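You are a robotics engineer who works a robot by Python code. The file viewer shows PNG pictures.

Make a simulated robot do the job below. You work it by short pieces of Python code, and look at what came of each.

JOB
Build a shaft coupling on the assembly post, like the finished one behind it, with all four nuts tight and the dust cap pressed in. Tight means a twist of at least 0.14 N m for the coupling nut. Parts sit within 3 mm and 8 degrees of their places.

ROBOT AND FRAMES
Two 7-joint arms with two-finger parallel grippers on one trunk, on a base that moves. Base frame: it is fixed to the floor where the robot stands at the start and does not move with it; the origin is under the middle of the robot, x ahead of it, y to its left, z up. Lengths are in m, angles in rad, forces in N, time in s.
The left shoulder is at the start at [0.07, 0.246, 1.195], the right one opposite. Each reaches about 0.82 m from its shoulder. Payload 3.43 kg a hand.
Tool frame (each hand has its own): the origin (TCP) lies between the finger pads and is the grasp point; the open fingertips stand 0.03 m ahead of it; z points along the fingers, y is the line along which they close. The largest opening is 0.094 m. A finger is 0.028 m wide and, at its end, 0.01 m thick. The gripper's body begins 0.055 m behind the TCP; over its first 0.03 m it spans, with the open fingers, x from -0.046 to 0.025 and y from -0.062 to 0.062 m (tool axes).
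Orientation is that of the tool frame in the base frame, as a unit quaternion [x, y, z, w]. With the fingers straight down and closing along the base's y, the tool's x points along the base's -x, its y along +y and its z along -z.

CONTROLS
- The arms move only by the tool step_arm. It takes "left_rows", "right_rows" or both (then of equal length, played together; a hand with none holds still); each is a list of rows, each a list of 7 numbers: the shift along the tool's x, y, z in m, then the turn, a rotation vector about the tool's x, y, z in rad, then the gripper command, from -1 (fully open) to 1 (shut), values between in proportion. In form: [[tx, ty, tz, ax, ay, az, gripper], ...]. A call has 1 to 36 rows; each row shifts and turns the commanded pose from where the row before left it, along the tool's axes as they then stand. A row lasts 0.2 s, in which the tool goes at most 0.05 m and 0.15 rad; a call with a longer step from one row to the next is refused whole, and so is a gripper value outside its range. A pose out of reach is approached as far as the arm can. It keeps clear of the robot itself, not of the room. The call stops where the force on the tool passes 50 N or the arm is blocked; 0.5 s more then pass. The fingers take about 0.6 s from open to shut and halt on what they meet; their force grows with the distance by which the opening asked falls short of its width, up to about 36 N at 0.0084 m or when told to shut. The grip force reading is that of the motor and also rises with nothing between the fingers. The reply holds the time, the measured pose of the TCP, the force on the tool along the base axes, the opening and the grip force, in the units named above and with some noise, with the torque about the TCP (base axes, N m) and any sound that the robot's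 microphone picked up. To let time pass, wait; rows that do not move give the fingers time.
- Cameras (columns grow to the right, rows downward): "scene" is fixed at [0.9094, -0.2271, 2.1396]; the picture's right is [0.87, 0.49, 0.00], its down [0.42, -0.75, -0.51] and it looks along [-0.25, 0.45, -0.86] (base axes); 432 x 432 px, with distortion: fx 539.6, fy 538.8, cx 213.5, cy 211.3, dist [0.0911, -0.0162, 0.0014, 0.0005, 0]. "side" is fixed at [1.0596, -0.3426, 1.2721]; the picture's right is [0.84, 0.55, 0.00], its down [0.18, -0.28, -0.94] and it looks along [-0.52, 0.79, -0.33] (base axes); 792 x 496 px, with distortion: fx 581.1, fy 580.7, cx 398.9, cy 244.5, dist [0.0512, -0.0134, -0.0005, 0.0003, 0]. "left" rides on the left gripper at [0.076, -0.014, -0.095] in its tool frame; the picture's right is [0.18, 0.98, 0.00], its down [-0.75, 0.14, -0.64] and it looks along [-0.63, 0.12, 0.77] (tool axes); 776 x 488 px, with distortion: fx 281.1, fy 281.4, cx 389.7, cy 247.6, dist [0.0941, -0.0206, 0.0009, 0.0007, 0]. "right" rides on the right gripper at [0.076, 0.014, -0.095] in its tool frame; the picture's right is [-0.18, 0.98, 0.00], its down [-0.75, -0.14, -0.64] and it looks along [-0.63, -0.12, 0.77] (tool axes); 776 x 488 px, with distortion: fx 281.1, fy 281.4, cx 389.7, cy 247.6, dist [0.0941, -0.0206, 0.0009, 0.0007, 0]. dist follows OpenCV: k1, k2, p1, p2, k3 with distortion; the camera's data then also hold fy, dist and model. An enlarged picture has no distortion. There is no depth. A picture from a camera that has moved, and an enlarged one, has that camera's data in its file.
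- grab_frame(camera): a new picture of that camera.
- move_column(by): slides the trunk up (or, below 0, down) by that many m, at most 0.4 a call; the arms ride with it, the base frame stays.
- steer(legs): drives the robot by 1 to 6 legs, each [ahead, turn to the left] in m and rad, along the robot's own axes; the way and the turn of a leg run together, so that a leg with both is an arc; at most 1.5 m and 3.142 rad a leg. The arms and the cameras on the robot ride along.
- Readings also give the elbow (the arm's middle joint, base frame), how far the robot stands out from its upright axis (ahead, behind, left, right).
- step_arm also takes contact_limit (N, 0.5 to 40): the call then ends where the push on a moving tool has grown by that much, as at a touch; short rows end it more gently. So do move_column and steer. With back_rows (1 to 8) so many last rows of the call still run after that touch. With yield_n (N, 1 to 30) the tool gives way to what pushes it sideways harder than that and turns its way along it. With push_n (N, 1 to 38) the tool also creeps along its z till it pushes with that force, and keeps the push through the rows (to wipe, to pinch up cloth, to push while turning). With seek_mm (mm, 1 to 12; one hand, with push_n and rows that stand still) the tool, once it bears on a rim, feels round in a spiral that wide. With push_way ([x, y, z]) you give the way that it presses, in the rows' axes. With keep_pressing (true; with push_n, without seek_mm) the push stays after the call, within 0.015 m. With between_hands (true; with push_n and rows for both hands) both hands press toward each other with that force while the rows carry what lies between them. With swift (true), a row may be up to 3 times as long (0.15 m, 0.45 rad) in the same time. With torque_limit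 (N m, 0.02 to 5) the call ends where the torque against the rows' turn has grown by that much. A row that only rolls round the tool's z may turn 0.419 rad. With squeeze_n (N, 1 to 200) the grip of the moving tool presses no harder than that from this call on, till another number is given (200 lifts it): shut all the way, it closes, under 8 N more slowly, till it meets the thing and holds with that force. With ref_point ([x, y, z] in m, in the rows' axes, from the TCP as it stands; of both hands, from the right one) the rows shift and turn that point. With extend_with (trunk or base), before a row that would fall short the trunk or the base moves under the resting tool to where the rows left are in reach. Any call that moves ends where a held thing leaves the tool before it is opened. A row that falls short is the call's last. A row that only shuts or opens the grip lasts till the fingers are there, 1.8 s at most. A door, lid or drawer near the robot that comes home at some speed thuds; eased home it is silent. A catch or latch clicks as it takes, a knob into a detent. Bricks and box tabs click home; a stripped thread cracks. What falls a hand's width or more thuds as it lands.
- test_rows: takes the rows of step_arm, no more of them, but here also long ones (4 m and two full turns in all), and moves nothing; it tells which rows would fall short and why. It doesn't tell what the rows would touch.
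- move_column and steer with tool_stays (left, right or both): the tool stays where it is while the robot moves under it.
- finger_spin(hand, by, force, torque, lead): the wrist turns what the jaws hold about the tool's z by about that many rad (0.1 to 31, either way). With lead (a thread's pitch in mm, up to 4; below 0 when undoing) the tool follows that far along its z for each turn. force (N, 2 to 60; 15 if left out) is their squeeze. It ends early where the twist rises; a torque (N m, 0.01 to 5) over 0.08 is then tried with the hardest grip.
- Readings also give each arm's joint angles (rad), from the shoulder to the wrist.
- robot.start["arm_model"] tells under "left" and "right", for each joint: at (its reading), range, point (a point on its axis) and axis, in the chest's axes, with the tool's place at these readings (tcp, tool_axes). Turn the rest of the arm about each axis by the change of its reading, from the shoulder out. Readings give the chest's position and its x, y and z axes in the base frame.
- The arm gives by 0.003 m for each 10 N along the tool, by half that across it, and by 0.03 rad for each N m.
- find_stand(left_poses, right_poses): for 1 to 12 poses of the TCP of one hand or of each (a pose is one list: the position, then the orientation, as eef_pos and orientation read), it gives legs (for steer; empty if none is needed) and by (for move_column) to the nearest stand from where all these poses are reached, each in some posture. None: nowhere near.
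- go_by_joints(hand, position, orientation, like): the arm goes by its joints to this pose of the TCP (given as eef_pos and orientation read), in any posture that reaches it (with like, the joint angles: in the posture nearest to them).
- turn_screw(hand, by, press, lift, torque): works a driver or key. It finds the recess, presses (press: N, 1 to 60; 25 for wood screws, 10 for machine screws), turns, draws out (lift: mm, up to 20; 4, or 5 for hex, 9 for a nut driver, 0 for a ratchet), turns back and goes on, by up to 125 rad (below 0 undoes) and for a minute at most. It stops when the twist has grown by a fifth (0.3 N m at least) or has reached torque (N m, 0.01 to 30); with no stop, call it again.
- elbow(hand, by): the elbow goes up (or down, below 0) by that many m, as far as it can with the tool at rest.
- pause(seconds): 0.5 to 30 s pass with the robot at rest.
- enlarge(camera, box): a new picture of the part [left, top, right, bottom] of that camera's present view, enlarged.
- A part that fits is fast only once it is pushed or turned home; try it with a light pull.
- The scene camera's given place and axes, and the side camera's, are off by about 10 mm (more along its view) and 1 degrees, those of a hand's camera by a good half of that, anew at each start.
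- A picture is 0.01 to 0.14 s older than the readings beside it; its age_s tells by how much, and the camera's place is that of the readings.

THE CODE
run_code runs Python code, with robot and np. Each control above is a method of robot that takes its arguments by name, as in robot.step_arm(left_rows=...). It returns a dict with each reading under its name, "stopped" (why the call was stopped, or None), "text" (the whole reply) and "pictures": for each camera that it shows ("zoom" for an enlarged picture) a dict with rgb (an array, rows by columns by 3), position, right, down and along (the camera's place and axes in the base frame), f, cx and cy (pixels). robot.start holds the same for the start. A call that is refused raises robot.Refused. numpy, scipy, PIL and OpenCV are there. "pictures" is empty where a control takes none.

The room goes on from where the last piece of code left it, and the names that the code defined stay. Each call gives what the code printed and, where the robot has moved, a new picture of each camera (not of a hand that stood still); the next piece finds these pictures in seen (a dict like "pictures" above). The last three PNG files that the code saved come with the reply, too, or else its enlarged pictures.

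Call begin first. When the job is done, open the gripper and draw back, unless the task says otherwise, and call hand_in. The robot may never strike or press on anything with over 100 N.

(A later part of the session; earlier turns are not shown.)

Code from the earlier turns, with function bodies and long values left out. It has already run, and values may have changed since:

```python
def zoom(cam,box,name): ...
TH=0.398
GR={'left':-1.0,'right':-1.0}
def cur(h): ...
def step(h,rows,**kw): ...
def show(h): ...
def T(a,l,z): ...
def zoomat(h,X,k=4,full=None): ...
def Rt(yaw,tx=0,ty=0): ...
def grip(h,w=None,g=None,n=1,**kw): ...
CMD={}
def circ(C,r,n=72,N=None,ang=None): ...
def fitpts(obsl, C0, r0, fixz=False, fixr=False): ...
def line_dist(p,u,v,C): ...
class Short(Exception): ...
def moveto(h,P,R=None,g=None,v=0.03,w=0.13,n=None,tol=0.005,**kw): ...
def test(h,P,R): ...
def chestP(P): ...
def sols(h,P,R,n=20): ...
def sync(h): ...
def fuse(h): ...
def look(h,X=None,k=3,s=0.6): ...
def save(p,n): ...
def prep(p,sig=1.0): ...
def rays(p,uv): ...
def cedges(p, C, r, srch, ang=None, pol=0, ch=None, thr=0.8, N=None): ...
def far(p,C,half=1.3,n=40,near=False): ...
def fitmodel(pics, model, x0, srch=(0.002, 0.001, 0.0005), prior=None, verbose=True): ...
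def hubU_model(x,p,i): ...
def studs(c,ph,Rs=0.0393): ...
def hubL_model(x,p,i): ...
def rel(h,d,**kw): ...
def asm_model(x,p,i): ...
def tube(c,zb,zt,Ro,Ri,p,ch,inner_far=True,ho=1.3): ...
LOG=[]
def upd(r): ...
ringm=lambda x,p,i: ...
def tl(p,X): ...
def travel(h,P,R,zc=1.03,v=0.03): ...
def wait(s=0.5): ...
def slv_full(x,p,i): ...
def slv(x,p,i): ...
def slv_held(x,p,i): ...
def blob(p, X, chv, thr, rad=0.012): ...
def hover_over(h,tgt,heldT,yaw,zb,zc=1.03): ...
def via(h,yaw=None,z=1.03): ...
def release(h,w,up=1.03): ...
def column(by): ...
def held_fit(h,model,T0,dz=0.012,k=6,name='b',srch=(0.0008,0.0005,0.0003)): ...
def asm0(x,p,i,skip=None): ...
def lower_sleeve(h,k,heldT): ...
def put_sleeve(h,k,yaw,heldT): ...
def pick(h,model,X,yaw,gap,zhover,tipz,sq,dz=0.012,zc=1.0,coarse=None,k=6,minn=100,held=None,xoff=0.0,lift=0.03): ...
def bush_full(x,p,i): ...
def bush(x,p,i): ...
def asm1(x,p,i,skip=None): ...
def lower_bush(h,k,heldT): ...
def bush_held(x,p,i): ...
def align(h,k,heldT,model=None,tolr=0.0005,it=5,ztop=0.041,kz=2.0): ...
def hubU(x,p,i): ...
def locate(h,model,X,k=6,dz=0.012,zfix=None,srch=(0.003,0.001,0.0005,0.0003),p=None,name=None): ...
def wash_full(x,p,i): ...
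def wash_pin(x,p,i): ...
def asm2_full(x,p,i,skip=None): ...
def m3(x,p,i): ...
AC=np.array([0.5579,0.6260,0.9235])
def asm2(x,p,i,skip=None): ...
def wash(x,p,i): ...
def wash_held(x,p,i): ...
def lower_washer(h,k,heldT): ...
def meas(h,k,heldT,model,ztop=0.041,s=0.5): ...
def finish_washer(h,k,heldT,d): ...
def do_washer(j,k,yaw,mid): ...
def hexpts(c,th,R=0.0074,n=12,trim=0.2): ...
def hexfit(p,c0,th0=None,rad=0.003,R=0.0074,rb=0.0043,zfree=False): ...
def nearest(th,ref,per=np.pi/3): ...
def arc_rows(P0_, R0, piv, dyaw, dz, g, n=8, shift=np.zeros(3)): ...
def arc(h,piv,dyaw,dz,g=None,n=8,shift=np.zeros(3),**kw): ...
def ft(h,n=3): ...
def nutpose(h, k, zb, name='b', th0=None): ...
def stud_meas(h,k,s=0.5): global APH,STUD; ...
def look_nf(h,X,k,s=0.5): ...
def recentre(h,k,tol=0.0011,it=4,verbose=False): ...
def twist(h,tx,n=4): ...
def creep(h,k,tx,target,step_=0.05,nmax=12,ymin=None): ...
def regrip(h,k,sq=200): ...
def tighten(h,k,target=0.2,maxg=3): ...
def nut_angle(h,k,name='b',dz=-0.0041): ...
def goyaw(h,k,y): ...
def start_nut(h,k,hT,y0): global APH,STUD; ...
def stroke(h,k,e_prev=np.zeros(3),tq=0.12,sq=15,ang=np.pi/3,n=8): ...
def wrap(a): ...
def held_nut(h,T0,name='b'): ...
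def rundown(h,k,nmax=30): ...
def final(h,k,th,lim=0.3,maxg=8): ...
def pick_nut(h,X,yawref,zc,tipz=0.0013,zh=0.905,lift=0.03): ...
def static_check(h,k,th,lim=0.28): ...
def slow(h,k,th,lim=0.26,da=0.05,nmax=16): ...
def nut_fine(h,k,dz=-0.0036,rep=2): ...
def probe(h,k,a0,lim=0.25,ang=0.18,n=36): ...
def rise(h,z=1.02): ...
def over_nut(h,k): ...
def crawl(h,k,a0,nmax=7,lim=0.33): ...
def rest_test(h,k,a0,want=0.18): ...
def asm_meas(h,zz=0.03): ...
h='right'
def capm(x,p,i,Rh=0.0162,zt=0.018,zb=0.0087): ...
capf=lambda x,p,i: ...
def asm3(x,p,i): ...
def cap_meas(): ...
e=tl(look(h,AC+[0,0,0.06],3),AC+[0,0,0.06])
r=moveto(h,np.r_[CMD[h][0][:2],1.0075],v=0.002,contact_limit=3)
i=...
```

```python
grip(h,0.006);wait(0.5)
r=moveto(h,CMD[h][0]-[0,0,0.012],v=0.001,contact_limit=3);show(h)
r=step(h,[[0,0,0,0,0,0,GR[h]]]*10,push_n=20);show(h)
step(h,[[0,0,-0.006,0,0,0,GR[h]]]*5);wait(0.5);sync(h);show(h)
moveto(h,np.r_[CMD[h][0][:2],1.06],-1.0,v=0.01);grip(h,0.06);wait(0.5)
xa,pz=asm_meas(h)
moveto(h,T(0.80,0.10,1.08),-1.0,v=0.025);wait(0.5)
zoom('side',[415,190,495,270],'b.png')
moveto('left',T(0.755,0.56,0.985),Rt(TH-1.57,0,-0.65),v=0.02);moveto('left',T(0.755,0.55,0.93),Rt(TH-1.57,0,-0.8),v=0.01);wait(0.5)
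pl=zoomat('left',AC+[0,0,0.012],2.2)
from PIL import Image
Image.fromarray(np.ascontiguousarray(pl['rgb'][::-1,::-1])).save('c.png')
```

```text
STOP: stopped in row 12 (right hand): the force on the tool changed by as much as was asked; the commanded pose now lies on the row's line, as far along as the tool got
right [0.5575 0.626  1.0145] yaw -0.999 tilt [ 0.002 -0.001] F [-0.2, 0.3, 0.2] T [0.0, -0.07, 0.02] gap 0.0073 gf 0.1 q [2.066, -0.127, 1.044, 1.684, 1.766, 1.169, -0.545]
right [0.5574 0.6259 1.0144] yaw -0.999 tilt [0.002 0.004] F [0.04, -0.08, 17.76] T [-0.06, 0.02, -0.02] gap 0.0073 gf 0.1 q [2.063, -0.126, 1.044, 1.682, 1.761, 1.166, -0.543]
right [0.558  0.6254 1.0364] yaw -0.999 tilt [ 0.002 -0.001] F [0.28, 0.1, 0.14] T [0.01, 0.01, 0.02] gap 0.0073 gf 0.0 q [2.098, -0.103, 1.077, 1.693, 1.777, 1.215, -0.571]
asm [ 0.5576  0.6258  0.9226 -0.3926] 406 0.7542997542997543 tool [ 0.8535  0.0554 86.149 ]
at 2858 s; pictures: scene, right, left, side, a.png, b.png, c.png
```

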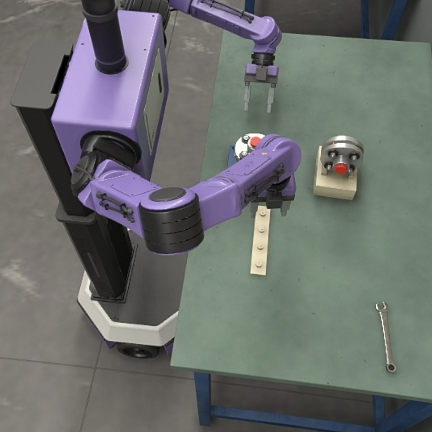

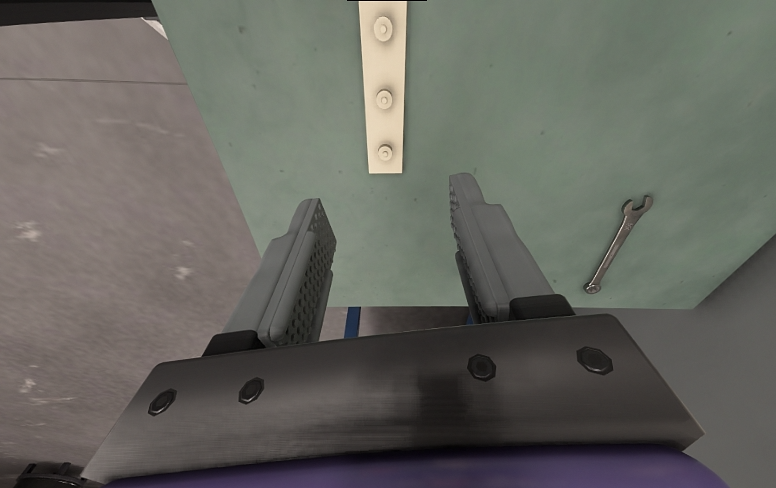

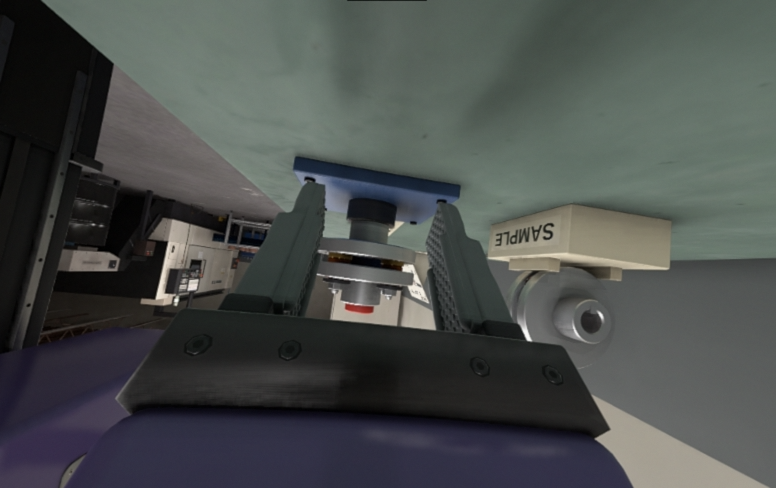

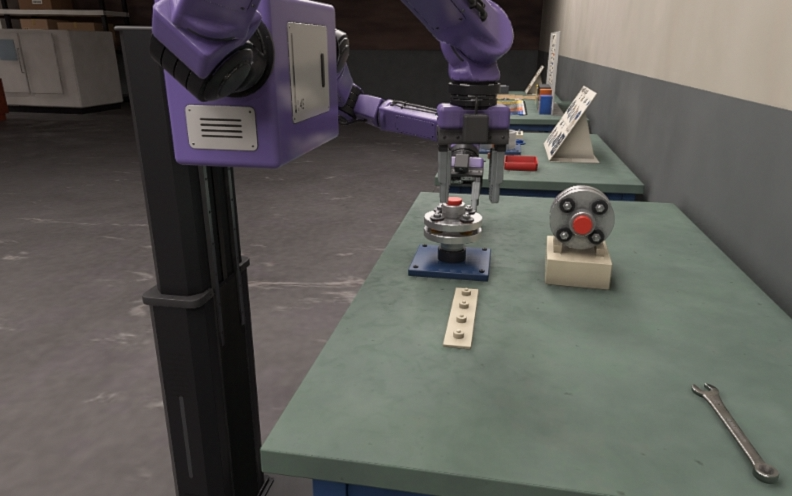

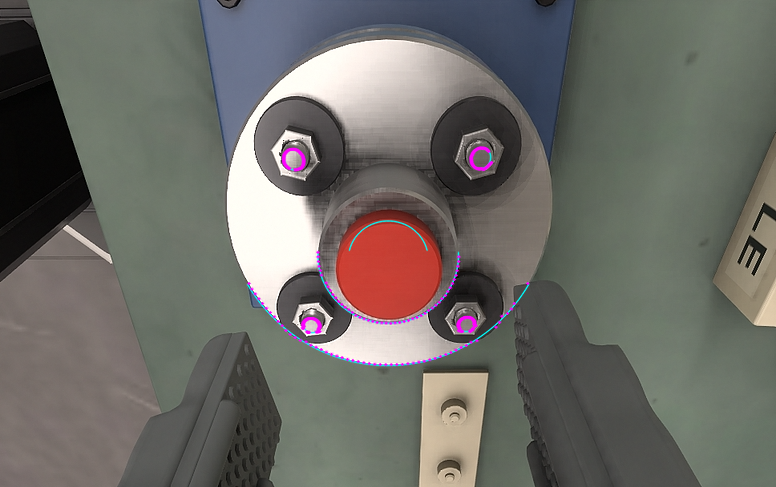

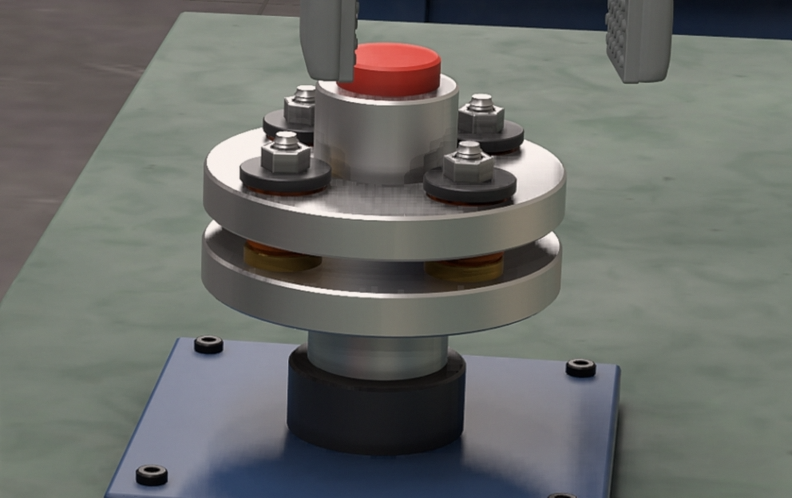

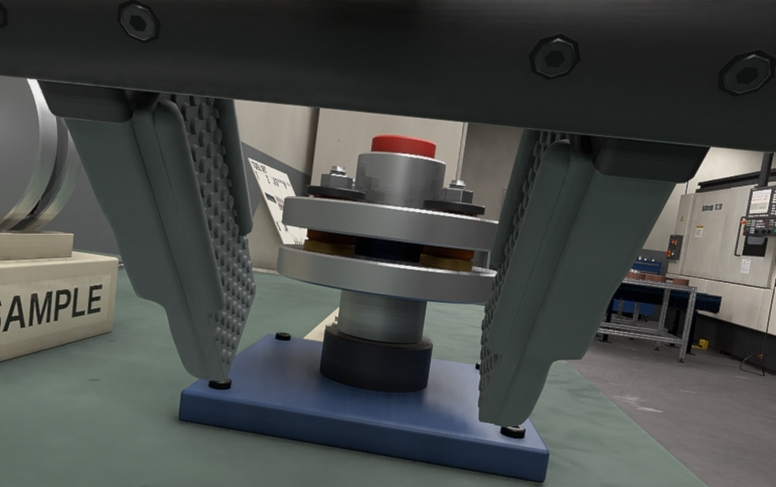

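```python
pl=zoomat('left',AC+[0,0,0.018],4.0)
Image.fromarray(np.ascontiguousarray(pl['rgb'][::-1,::-1])).save('a.png')
moveto('left',T(0.755,0.56,0.985),Rt(TH-1.57,0,-0.65),v=0.01);moveto('left',T(0.80,0.62,1.06),TH-1.2,v=0.02);grip('left',g=-1)
moveto('right',T(0.86,0.35,1.10),TH,v=0.025);wait(0.5)
save(zoomat('right',T(0.99,0.35,0.96),2.6),'b')
moveto('right',T(0.84,0.00,1.10),-0.6,v=0.025);grip('right',g=-1);wait(1.0)
zoom('side',[400,165,630,300],'c.png');show('left');show('right')
print([l for t in LOG for l in t.split('\n') if l.startswith('heard')])
```

```text
left [0.4958 0.8828 1.0603] yaw -0.795 tilt [-0.007 -0.001] F [0.07, -0.04, 0.18] T [0.03, 0.02, -0.02] gap 0.0938 gf 0.0 q [2.585, 1.412, 0.496, 2.114, -0.949, -1.745, -0.04]
right [0.774  0.3245 1.0988] yaw -0.599 tilt [0.001 0.002] F [0.32, -0.49, 0.26] T [-0.01, -0.02, 0.02] gap 0.0939 gf 0.0 q [2.494, 0.909, 0.606, 2.03, 1.569, 1.447, -1.778]
['heard: snap']
at 2873 s; pictures: scene, right, left, side, a.png, b.png, c.png
```

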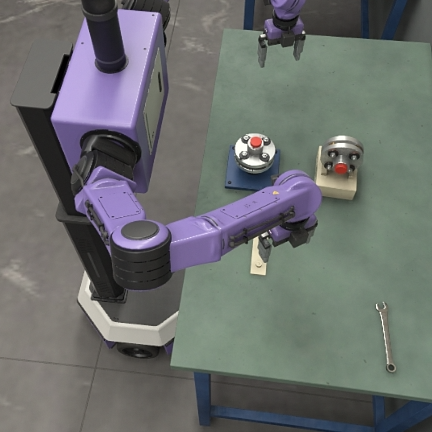

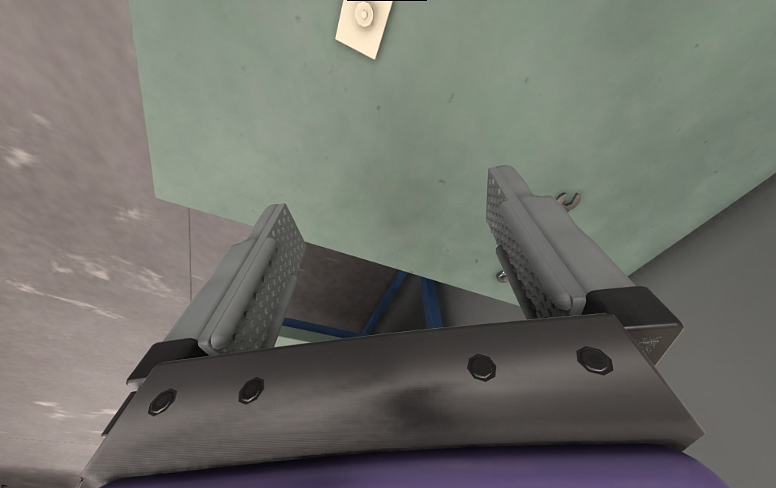

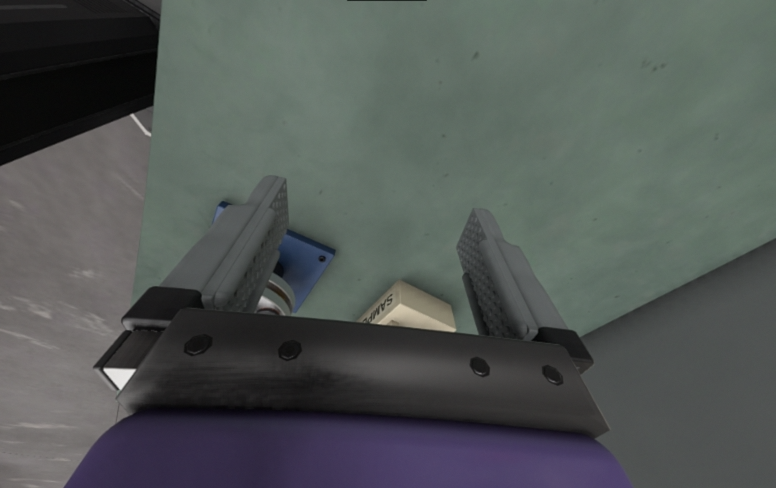

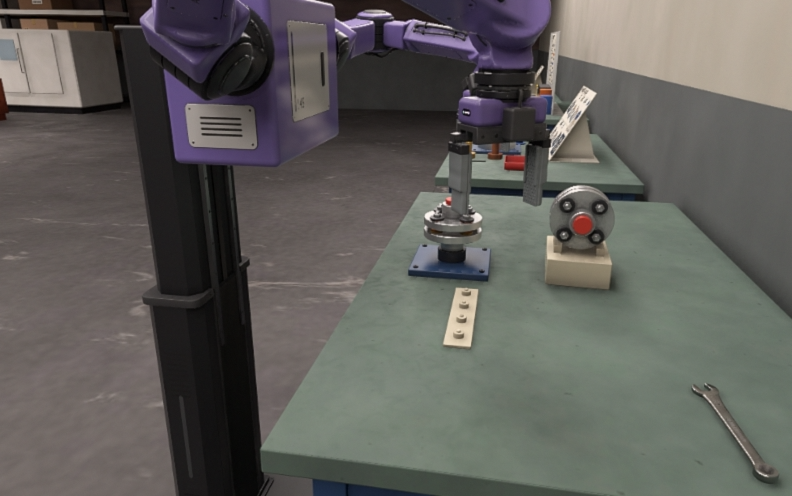

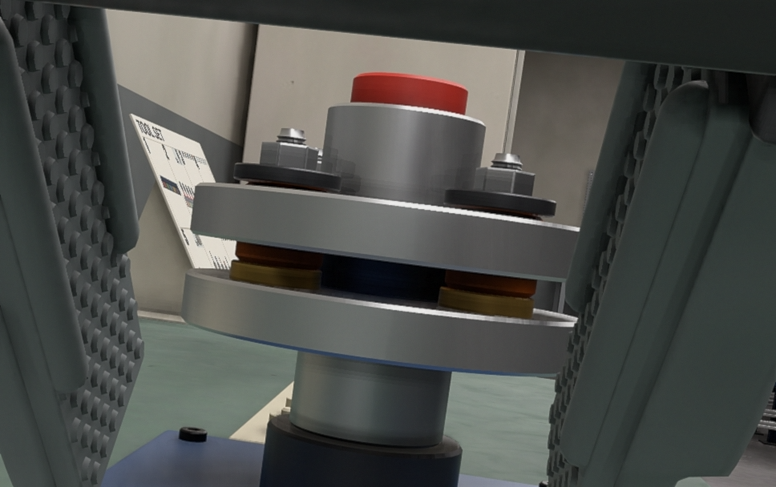

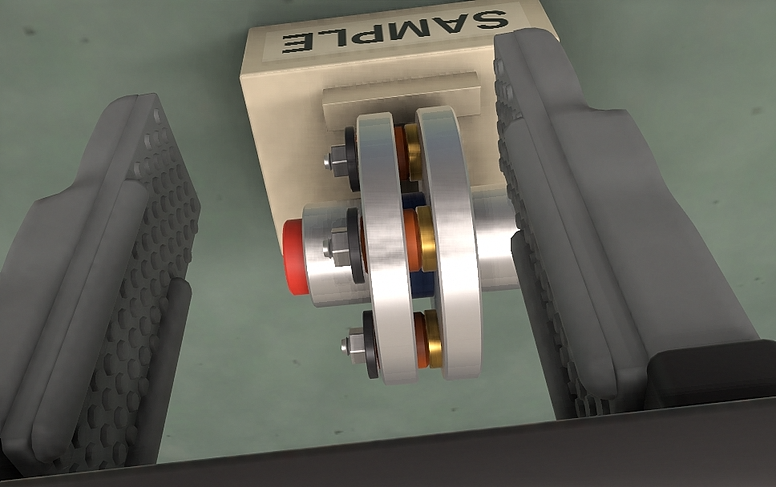

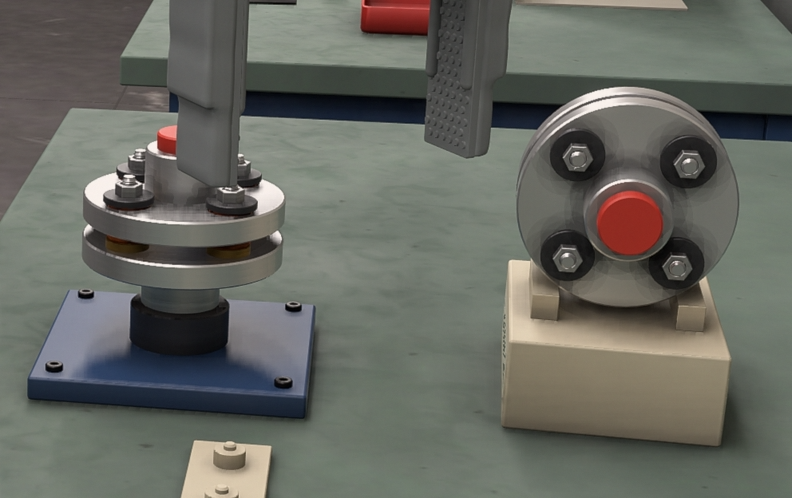

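Request:
hand_in()

```text
Handed in.
```

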